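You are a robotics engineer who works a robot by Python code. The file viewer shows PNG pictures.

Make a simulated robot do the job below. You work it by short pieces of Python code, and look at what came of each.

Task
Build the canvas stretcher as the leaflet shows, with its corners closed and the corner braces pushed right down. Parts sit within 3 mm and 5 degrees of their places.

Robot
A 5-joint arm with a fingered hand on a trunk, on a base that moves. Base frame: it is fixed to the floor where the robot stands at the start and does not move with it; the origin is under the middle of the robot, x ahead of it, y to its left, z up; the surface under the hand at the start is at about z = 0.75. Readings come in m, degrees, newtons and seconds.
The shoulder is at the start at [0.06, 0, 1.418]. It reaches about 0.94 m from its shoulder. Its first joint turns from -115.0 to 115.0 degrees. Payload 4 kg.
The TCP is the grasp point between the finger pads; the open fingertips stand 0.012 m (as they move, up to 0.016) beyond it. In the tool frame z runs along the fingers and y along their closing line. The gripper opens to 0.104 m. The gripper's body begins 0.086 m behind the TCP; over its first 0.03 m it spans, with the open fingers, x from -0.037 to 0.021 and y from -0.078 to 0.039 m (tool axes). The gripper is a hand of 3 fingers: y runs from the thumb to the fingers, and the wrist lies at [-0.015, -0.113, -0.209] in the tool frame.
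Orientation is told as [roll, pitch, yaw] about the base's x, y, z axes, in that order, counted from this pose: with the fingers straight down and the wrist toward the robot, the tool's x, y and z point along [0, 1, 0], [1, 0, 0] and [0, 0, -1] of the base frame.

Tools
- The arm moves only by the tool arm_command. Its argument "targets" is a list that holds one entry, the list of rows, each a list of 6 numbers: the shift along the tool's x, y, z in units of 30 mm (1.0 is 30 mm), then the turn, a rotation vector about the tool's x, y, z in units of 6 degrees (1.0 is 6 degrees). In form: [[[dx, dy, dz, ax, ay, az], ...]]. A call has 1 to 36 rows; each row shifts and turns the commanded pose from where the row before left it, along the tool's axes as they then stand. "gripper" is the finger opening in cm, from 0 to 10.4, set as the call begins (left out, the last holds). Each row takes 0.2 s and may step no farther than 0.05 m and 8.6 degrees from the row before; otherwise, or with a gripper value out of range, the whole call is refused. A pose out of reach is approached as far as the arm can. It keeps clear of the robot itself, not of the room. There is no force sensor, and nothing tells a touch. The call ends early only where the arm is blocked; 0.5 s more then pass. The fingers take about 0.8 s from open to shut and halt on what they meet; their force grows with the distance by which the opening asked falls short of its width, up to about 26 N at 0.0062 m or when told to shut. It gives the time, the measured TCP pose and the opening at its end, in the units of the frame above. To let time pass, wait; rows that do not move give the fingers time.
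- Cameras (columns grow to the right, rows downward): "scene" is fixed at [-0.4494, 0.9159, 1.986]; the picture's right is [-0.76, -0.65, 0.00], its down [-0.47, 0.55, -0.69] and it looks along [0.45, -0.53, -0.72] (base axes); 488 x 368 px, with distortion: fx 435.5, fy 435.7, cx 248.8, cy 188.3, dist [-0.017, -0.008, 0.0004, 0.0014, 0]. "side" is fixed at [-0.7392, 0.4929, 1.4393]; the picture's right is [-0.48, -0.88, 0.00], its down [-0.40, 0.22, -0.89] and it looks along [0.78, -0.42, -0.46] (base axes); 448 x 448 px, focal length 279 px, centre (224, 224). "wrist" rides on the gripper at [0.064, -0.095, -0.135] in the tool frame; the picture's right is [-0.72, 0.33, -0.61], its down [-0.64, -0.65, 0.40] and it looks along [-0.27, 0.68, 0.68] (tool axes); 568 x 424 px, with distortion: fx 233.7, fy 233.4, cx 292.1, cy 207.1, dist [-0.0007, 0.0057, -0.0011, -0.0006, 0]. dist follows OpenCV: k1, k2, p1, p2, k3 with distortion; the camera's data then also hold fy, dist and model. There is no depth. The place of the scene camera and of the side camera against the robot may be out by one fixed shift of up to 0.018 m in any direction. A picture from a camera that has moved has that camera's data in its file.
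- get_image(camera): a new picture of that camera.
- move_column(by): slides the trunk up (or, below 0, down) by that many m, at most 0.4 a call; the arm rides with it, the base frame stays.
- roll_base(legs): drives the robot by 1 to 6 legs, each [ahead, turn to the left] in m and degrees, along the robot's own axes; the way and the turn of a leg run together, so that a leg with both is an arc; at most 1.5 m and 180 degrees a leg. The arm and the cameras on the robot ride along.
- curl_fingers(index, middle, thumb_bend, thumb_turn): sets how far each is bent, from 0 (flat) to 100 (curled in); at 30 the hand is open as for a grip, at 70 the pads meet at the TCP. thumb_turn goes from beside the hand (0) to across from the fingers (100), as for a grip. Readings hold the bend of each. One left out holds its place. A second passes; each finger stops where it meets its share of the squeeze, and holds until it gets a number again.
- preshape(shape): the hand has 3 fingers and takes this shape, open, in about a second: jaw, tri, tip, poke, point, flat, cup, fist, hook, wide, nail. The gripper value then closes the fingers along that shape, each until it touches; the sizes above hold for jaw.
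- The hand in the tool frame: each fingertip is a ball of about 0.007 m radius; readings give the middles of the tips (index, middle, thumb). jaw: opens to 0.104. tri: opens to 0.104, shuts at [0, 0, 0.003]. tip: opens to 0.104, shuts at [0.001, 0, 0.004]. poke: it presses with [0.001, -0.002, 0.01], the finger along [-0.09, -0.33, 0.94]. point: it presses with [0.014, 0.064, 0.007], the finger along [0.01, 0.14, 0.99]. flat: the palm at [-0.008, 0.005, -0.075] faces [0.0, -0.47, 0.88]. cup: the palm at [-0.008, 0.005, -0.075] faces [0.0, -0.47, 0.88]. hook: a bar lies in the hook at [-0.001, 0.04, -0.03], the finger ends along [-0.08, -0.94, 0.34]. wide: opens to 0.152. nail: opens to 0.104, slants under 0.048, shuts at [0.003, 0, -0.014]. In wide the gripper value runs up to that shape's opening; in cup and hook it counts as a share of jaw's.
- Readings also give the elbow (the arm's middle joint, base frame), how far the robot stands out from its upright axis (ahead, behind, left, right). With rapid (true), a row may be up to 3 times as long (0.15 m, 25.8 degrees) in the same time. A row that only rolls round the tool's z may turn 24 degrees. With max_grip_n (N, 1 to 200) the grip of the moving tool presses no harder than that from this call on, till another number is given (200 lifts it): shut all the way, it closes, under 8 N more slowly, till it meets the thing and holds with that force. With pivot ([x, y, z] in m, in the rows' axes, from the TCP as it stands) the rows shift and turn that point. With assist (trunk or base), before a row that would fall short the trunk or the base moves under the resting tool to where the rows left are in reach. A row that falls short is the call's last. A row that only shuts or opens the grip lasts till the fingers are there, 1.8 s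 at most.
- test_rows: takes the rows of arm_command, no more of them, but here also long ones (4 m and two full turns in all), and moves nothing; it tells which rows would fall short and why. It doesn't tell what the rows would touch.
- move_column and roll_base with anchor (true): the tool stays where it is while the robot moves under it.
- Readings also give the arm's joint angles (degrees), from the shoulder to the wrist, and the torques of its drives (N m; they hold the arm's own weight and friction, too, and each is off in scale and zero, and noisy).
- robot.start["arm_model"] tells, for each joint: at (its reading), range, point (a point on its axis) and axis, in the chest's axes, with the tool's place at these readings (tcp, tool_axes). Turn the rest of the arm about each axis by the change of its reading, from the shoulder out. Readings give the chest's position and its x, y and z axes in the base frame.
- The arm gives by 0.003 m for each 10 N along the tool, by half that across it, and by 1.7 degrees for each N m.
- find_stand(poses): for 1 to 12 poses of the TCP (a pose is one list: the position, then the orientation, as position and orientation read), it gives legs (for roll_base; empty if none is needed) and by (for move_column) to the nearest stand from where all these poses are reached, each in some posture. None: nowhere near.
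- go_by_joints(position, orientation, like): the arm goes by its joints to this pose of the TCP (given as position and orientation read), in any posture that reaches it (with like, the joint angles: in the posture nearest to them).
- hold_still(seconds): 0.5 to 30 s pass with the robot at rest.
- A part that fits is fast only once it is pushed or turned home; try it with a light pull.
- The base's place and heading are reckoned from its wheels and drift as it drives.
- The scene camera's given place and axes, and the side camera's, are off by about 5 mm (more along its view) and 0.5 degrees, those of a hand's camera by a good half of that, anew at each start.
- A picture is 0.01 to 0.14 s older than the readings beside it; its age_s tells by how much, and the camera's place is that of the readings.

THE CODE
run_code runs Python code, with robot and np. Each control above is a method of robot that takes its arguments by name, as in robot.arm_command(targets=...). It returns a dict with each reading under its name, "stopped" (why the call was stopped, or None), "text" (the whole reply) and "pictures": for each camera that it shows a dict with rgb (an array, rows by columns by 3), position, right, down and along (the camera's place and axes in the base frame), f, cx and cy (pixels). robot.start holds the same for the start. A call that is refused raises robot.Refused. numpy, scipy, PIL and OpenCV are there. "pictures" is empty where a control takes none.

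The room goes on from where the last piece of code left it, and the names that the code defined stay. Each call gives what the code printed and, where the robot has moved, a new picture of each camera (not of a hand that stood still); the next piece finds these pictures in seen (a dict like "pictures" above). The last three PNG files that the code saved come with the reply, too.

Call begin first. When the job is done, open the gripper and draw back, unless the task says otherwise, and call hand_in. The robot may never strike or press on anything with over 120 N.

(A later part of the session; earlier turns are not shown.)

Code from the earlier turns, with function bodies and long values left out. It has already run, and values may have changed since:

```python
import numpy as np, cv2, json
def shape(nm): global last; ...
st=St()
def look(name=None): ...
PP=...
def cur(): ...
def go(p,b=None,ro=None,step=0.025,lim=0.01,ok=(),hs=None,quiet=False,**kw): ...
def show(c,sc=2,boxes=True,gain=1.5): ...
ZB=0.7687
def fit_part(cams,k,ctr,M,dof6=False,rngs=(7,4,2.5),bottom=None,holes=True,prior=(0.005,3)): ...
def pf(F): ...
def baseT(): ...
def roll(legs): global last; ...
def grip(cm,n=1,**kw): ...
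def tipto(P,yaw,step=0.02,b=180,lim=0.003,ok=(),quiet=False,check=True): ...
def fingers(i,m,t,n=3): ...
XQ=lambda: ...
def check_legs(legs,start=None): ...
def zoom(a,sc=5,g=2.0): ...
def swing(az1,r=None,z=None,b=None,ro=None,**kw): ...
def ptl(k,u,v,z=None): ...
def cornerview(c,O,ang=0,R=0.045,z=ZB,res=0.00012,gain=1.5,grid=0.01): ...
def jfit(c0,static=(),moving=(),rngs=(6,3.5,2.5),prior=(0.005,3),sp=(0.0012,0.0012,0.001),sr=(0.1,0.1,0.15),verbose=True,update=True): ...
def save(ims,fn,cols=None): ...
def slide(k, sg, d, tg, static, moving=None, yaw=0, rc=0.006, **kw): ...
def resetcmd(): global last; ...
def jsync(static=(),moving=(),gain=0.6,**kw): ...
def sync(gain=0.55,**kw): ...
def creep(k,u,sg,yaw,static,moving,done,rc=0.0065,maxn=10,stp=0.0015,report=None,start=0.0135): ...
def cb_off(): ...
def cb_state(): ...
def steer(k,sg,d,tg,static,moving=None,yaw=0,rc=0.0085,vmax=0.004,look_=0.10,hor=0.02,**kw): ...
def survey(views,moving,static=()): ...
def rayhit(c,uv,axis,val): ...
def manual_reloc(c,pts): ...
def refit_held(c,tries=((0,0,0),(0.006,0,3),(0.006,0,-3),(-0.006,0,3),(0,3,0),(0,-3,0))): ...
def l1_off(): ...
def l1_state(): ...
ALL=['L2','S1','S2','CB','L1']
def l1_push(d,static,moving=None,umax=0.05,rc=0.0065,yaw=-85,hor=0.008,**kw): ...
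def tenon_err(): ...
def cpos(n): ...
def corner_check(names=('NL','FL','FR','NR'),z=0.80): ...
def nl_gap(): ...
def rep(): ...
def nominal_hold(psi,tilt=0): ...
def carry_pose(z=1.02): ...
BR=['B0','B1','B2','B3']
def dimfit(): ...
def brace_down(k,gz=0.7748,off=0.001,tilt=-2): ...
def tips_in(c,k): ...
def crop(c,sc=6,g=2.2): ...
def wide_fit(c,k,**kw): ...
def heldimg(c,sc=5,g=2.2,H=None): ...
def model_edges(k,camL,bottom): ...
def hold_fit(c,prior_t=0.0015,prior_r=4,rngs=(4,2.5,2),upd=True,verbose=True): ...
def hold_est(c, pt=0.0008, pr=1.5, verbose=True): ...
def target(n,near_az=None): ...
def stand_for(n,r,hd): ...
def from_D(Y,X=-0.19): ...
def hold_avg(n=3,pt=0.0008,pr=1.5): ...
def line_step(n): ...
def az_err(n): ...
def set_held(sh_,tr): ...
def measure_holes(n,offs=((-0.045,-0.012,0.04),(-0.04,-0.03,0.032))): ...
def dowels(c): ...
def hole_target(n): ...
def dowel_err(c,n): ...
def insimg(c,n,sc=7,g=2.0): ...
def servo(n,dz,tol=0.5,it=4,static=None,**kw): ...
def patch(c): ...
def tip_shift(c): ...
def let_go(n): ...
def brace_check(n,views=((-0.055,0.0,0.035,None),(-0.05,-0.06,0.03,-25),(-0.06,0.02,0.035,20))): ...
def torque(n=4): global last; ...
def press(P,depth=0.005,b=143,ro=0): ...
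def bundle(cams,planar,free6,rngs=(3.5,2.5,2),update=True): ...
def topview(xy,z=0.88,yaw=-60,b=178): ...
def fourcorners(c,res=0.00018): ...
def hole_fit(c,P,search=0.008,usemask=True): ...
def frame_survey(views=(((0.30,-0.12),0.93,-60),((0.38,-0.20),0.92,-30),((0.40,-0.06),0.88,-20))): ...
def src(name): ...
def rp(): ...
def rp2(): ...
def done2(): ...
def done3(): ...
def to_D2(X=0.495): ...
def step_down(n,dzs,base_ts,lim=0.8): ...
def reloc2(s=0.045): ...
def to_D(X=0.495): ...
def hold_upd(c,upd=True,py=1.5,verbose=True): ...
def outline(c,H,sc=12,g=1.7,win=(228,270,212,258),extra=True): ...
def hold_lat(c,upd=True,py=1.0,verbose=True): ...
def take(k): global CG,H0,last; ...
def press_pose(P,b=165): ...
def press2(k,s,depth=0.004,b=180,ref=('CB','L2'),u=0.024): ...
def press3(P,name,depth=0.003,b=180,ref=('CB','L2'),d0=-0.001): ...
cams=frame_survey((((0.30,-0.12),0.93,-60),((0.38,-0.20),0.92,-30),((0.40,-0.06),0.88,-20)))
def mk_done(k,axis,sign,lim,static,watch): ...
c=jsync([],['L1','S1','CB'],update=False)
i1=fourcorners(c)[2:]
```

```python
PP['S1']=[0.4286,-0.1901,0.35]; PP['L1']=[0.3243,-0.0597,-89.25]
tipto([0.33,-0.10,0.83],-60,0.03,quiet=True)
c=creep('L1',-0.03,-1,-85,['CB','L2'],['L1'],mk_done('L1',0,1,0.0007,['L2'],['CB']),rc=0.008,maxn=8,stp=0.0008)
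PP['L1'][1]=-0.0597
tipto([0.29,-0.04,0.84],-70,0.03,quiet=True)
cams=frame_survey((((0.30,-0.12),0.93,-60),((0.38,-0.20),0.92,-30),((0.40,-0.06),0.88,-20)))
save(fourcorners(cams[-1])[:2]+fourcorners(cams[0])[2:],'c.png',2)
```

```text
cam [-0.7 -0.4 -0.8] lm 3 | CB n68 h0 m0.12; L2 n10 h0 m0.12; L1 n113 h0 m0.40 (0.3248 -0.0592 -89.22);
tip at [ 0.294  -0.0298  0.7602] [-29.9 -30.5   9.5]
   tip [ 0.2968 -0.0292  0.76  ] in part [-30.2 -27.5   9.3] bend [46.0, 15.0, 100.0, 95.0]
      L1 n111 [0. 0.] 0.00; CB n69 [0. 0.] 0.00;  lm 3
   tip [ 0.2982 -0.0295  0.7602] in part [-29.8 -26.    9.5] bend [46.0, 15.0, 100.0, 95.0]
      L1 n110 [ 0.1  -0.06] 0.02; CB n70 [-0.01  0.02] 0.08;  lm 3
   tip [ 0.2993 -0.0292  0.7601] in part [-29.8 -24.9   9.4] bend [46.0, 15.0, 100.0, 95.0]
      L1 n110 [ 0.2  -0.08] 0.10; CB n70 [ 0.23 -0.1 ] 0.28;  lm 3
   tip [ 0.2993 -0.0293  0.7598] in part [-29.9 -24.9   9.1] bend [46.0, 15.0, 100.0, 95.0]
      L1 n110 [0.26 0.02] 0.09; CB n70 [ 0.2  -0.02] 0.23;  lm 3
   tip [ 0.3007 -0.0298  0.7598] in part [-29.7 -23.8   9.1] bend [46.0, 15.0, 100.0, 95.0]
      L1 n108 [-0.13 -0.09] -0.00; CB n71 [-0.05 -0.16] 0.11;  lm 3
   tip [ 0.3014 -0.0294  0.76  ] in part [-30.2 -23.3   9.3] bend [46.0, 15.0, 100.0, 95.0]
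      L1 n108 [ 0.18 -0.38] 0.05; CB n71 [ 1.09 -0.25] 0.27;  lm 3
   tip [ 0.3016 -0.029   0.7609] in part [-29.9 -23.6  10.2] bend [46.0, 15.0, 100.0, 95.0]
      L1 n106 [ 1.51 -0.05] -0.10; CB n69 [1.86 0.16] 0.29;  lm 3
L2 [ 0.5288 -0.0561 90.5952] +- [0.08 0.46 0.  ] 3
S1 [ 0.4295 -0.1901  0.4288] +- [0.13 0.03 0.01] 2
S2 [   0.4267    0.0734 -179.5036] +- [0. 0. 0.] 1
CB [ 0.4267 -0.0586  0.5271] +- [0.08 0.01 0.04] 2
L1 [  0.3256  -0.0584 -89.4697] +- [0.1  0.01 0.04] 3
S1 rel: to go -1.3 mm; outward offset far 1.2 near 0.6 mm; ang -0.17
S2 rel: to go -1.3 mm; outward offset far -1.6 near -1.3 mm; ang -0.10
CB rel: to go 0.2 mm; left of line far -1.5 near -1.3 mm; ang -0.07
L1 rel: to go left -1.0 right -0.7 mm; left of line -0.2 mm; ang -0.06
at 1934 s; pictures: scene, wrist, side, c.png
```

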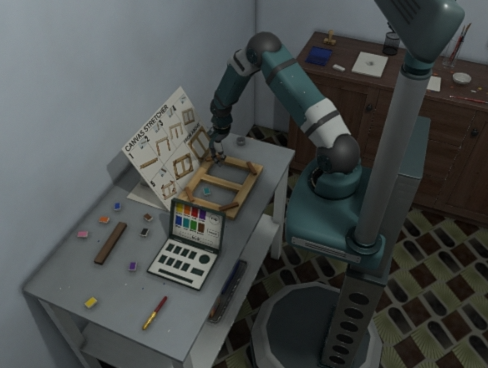

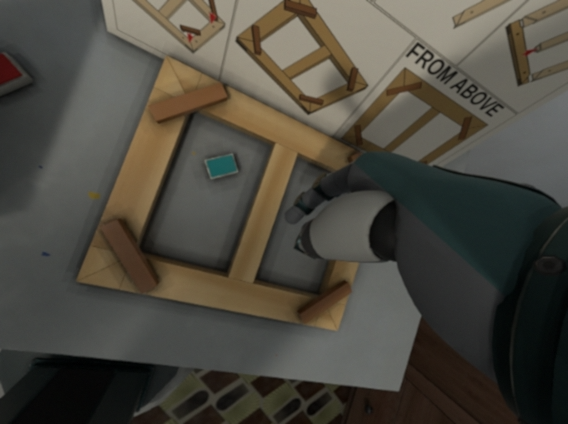

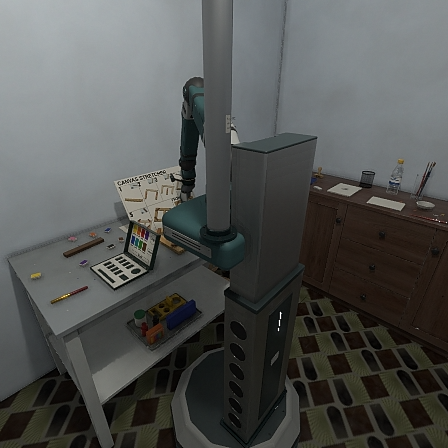

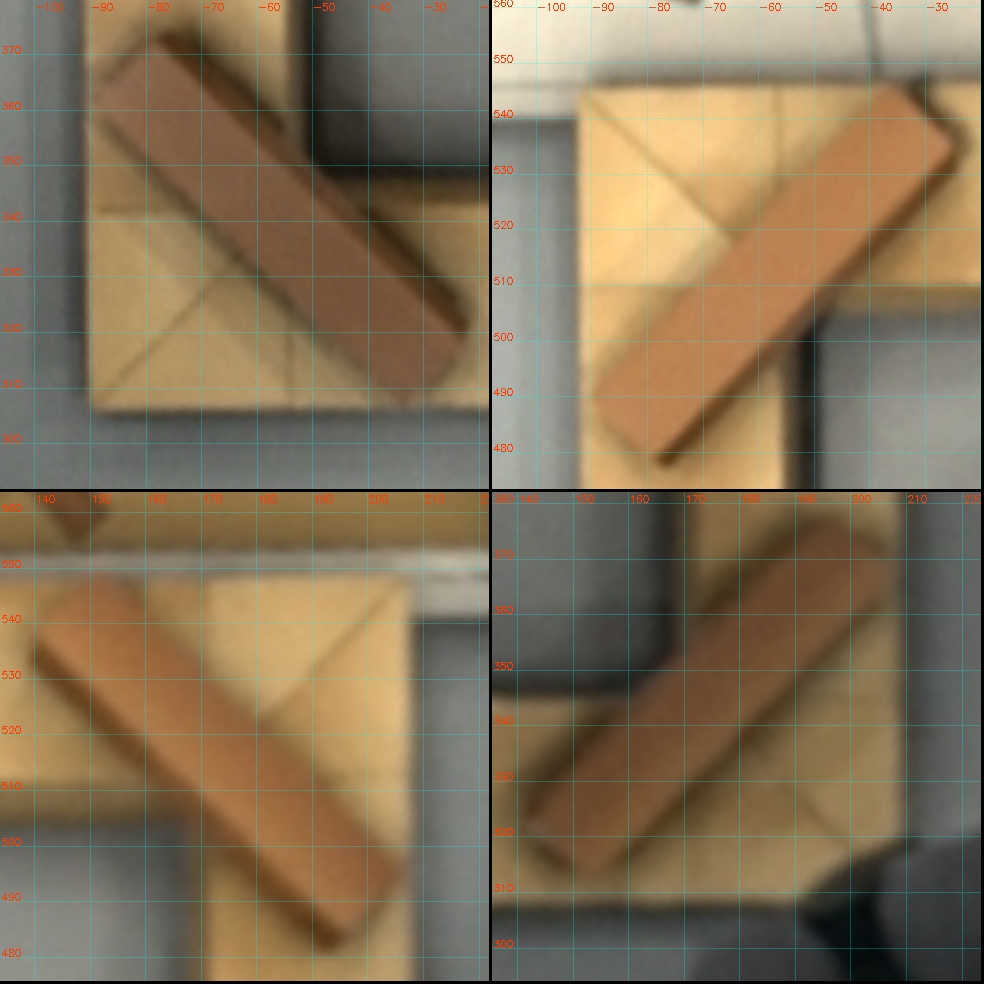

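```python
PP['L2'][1]=-0.0573; PP['L1'][1]=-0.0594; PP['S1'][0]=0.4290; PP['S2'][0]=0.4260
PP['B0']=[0.5112,-0.1702,45.8]; PP['B1']=[0.3428,0.0530,46.0]; PP['B2']=[0.5088,0.0553,136.5]; PP['B3']=[0.3450,-0.1725,135.8]
shape('jaw'); st.tips=None; grip(2.4)
cams=[]
for P,b_ in(([0.36,-0.12,0.86],160),([0.33,-0.16,0.83],140),([0.40,-0.24,0.83],145),([0.45,-0.26,0.82],135),([0.44,-0.12,0.83],140),([0.45,-0.04,0.82],135),([0.32,-0.05,0.83],135),([0.31,-0.27,0.82],140)):
    try: go(P,b_,0,quiet=True,lim=0.012)
    except ValueError as e: print('skip',P,str(e)[:80]); continue
    cams.append(jsync(ALL,verbose=False))
out,cs=bundle(cams,ALL,BR,update=False)
for k in ALL: print(k,np.round(out[k][0],4),round(np.degrees(np.arctan2(out[k][1][1,0],out[k][1][0,0])),2))
for k in ALL:
    F=fit_part(cs,k,out[k][0],out[k][1],True,rngs=(2.5,2)); pf(F)
save([show(c,1) for c in cs],'v.png',3)
save([cornerview(cs[0],(0.51,-0.058),R=0.035,res=0.00015),cornerview(cs[0],(0.343,-0.059),R=0.035,res=0.00015)],'c.png',2)
```

```text
B0 [ 0.5115 -0.1709  0.7745] ang 45.62 gaps mm [0.89, 0.69] roll -0.6
B1 [0.3426 0.0534 0.7748] ang 45.21 gaps mm [0.86, 1.41] roll 0.7
B2 [0.5089 0.0555 0.7744] ang 136.08 gaps mm [0.66, 0.78] roll 0.5
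B3 [ 0.3452 -0.1715  0.7745] ang 135.36 gaps mm [0.89, 0.78] roll -2.6
L2 [ 0.5289 -0.0562  0.7597] 90.56
S1 [ 0.4297 -0.1898  0.7597] 0.35
S2 [0.425  0.0732 0.7597] -179.45
CB [ 0.4268 -0.0585  0.7597] 0.48
L1 [ 0.3256 -0.0594  0.7597] -89.49
L2 [ 0.5288 -0.0564  0.7598] ang 90.45 tilt [-0.2   0.13] n 873 0 med 0.25 sd [0.1  0.14 0.11 0.11 0.08 0.07]
S1 [ 0.4298 -0.1901  0.7592] ang 0.36 tilt [-0.04 -0.55] n 724 0 med 0.21 sd [0.11 0.03 0.08 0.13 0.07 0.03]
S2 [0.4248 0.0733 0.7603] ang -179.43 tilt [ 0.04 -1.  ] n 243 0 med 0.15 sd [0.16 0.04 0.13 0.23 0.11 0.03]
CB [ 0.4271 -0.0584  0.7596] ang 0.44 tilt [-0.31  0.24] n 499 0 med 0.13 sd [0.12 0.05 0.08 0.24 0.09 0.03]
L1 [ 0.3256 -0.0593  0.7601] ang -89.50 tilt [0.2  0.19] n 376 0 med 0.22 sd [0.04 0.11 0.11 0.21 0.08 0.02]
at 1950 s; pictures: scene, wrist, side, v.png, c.png
```

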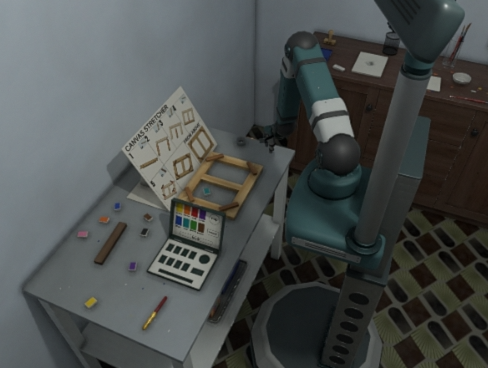

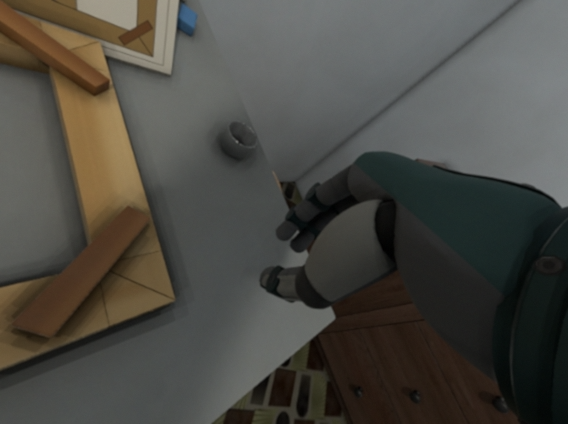

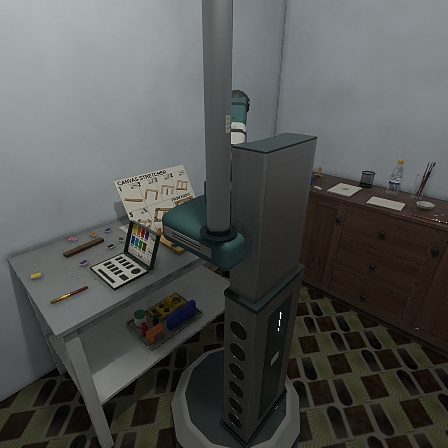

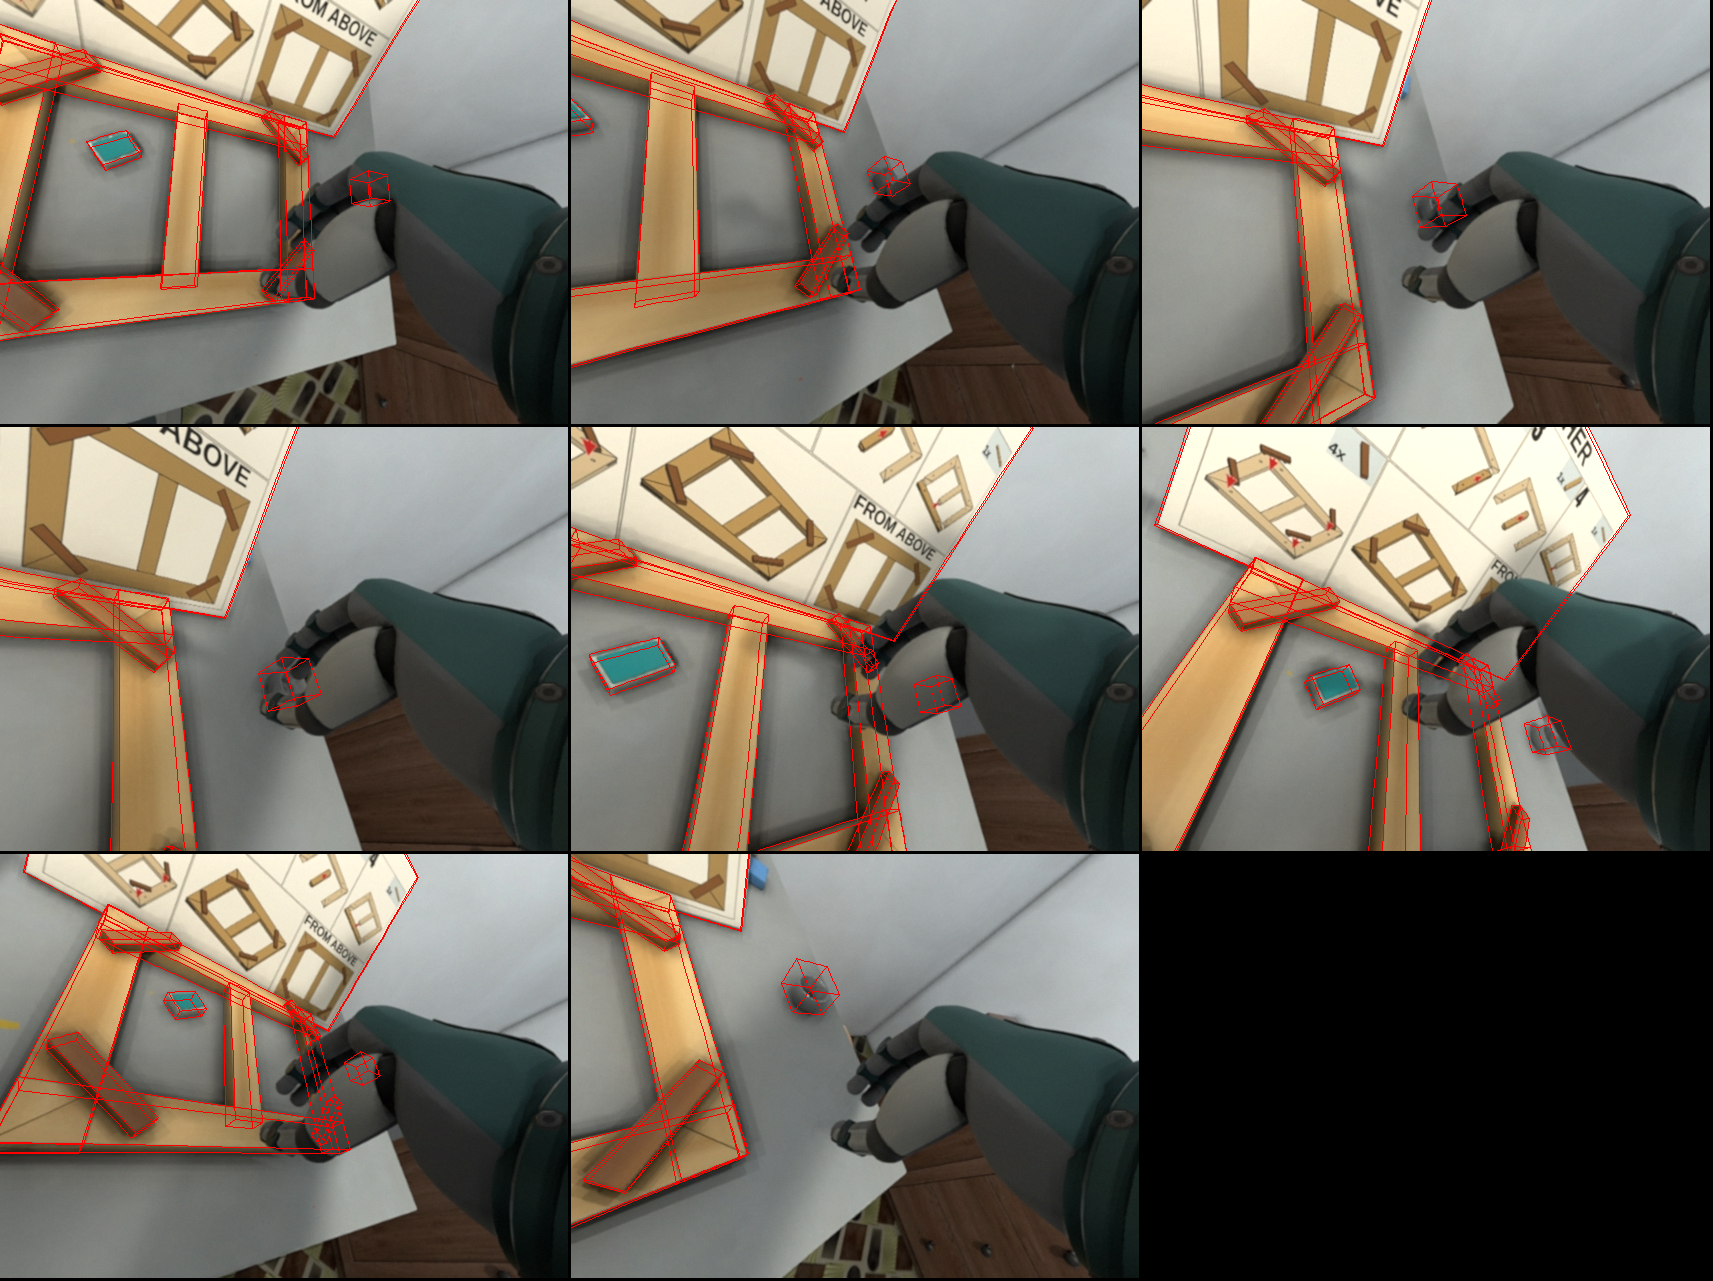

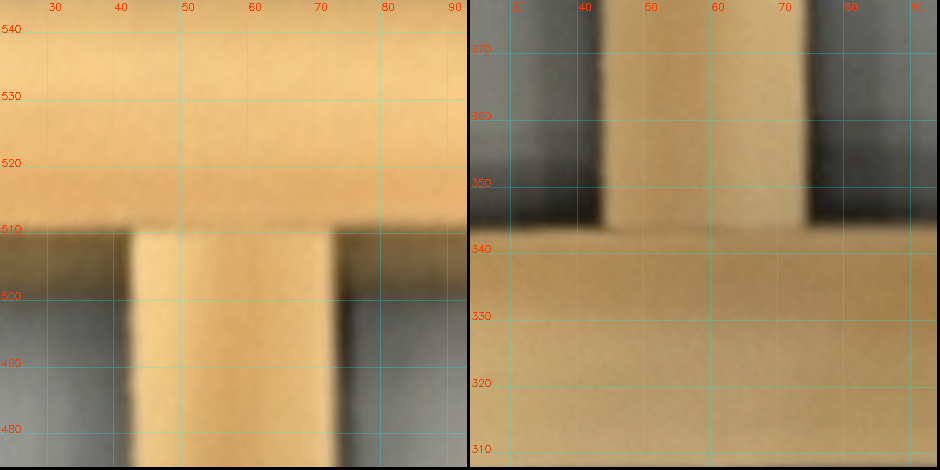

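```python
p,b_,ro=cur(); go(p+[0,0,0.10],150,0,quiet=True); grip(8.0)
go([0.33,-0.12,1.0],165,0,quiet=True); c=jsync(ALL,verbose=True); i1=zoom(c['rgb'],2,1.5)
swing(baseT()[1]-25,0.42,1.05,150,0,quiet=True)
print(check_legs([(-0.15,0)])); roll([(-0.15,0)]); last=robot.hold_still(seconds=2); print(last['gripper_width'],last['stopped'])
save([i1],'v.png')
```

```text
cam [-0.1 -1.7 -0.1] lm 23 | L2 n141 h0 m0.22; S1 n109 h0 m0.14; S2 n105 h0 m0.09; CB n94 h0 m0.15; L1 n139 h0 m0.18;
({}, array([-0.235,  0.126]), np.float64(2.2))
base [-0.232  0.126] 2.2
0.0803 None
at 1960 s; pictures: scene, wrist, side, v.png
```

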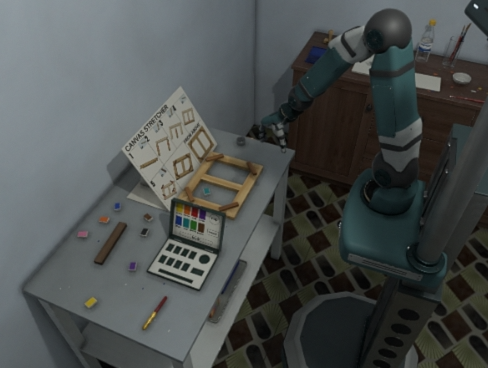

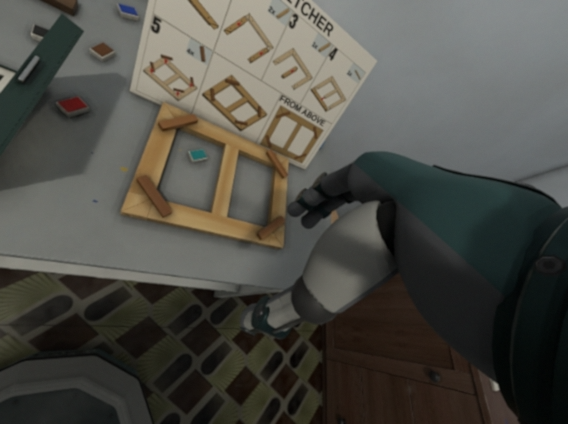

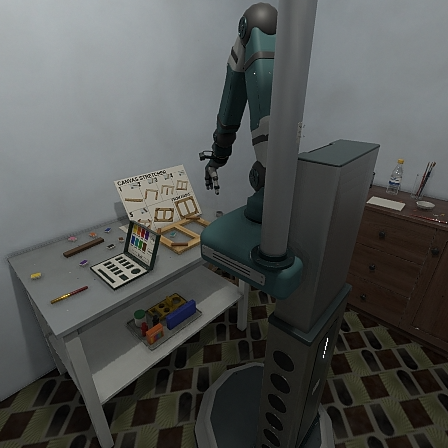

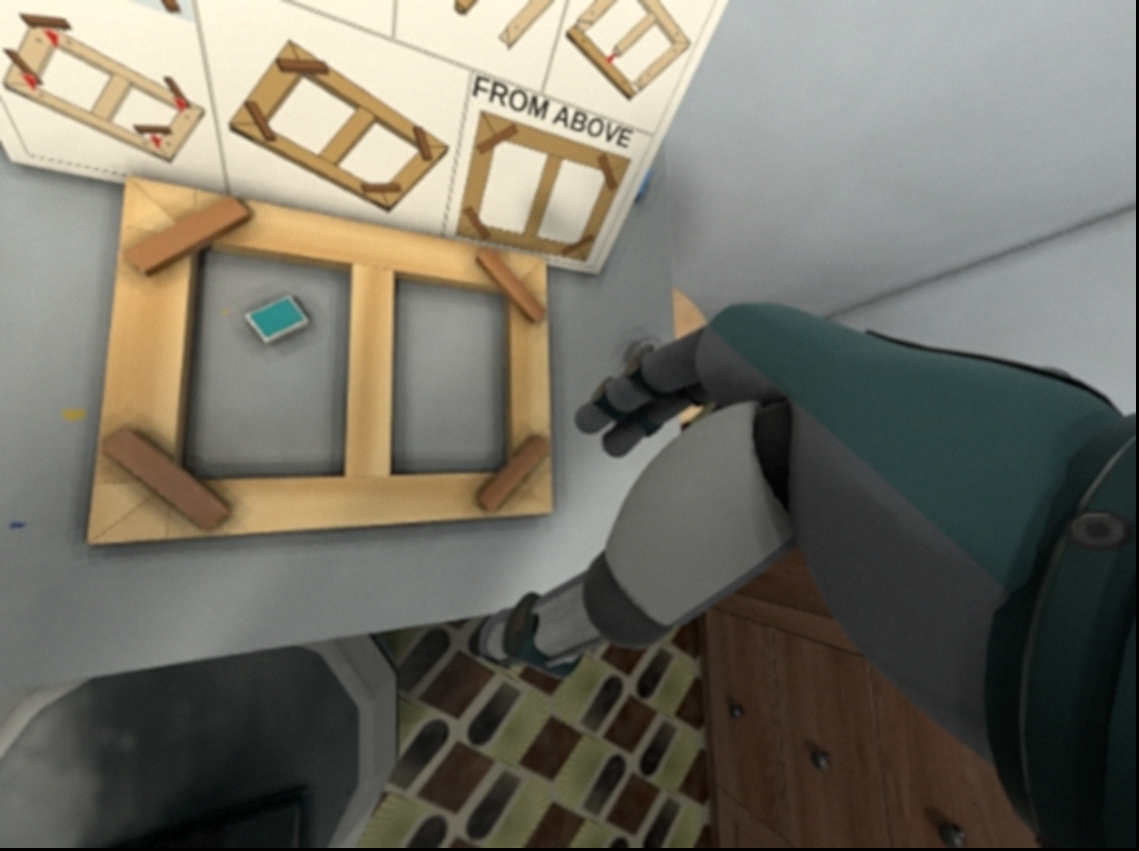

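Request:
hand_in()

```text
Handed in.
```

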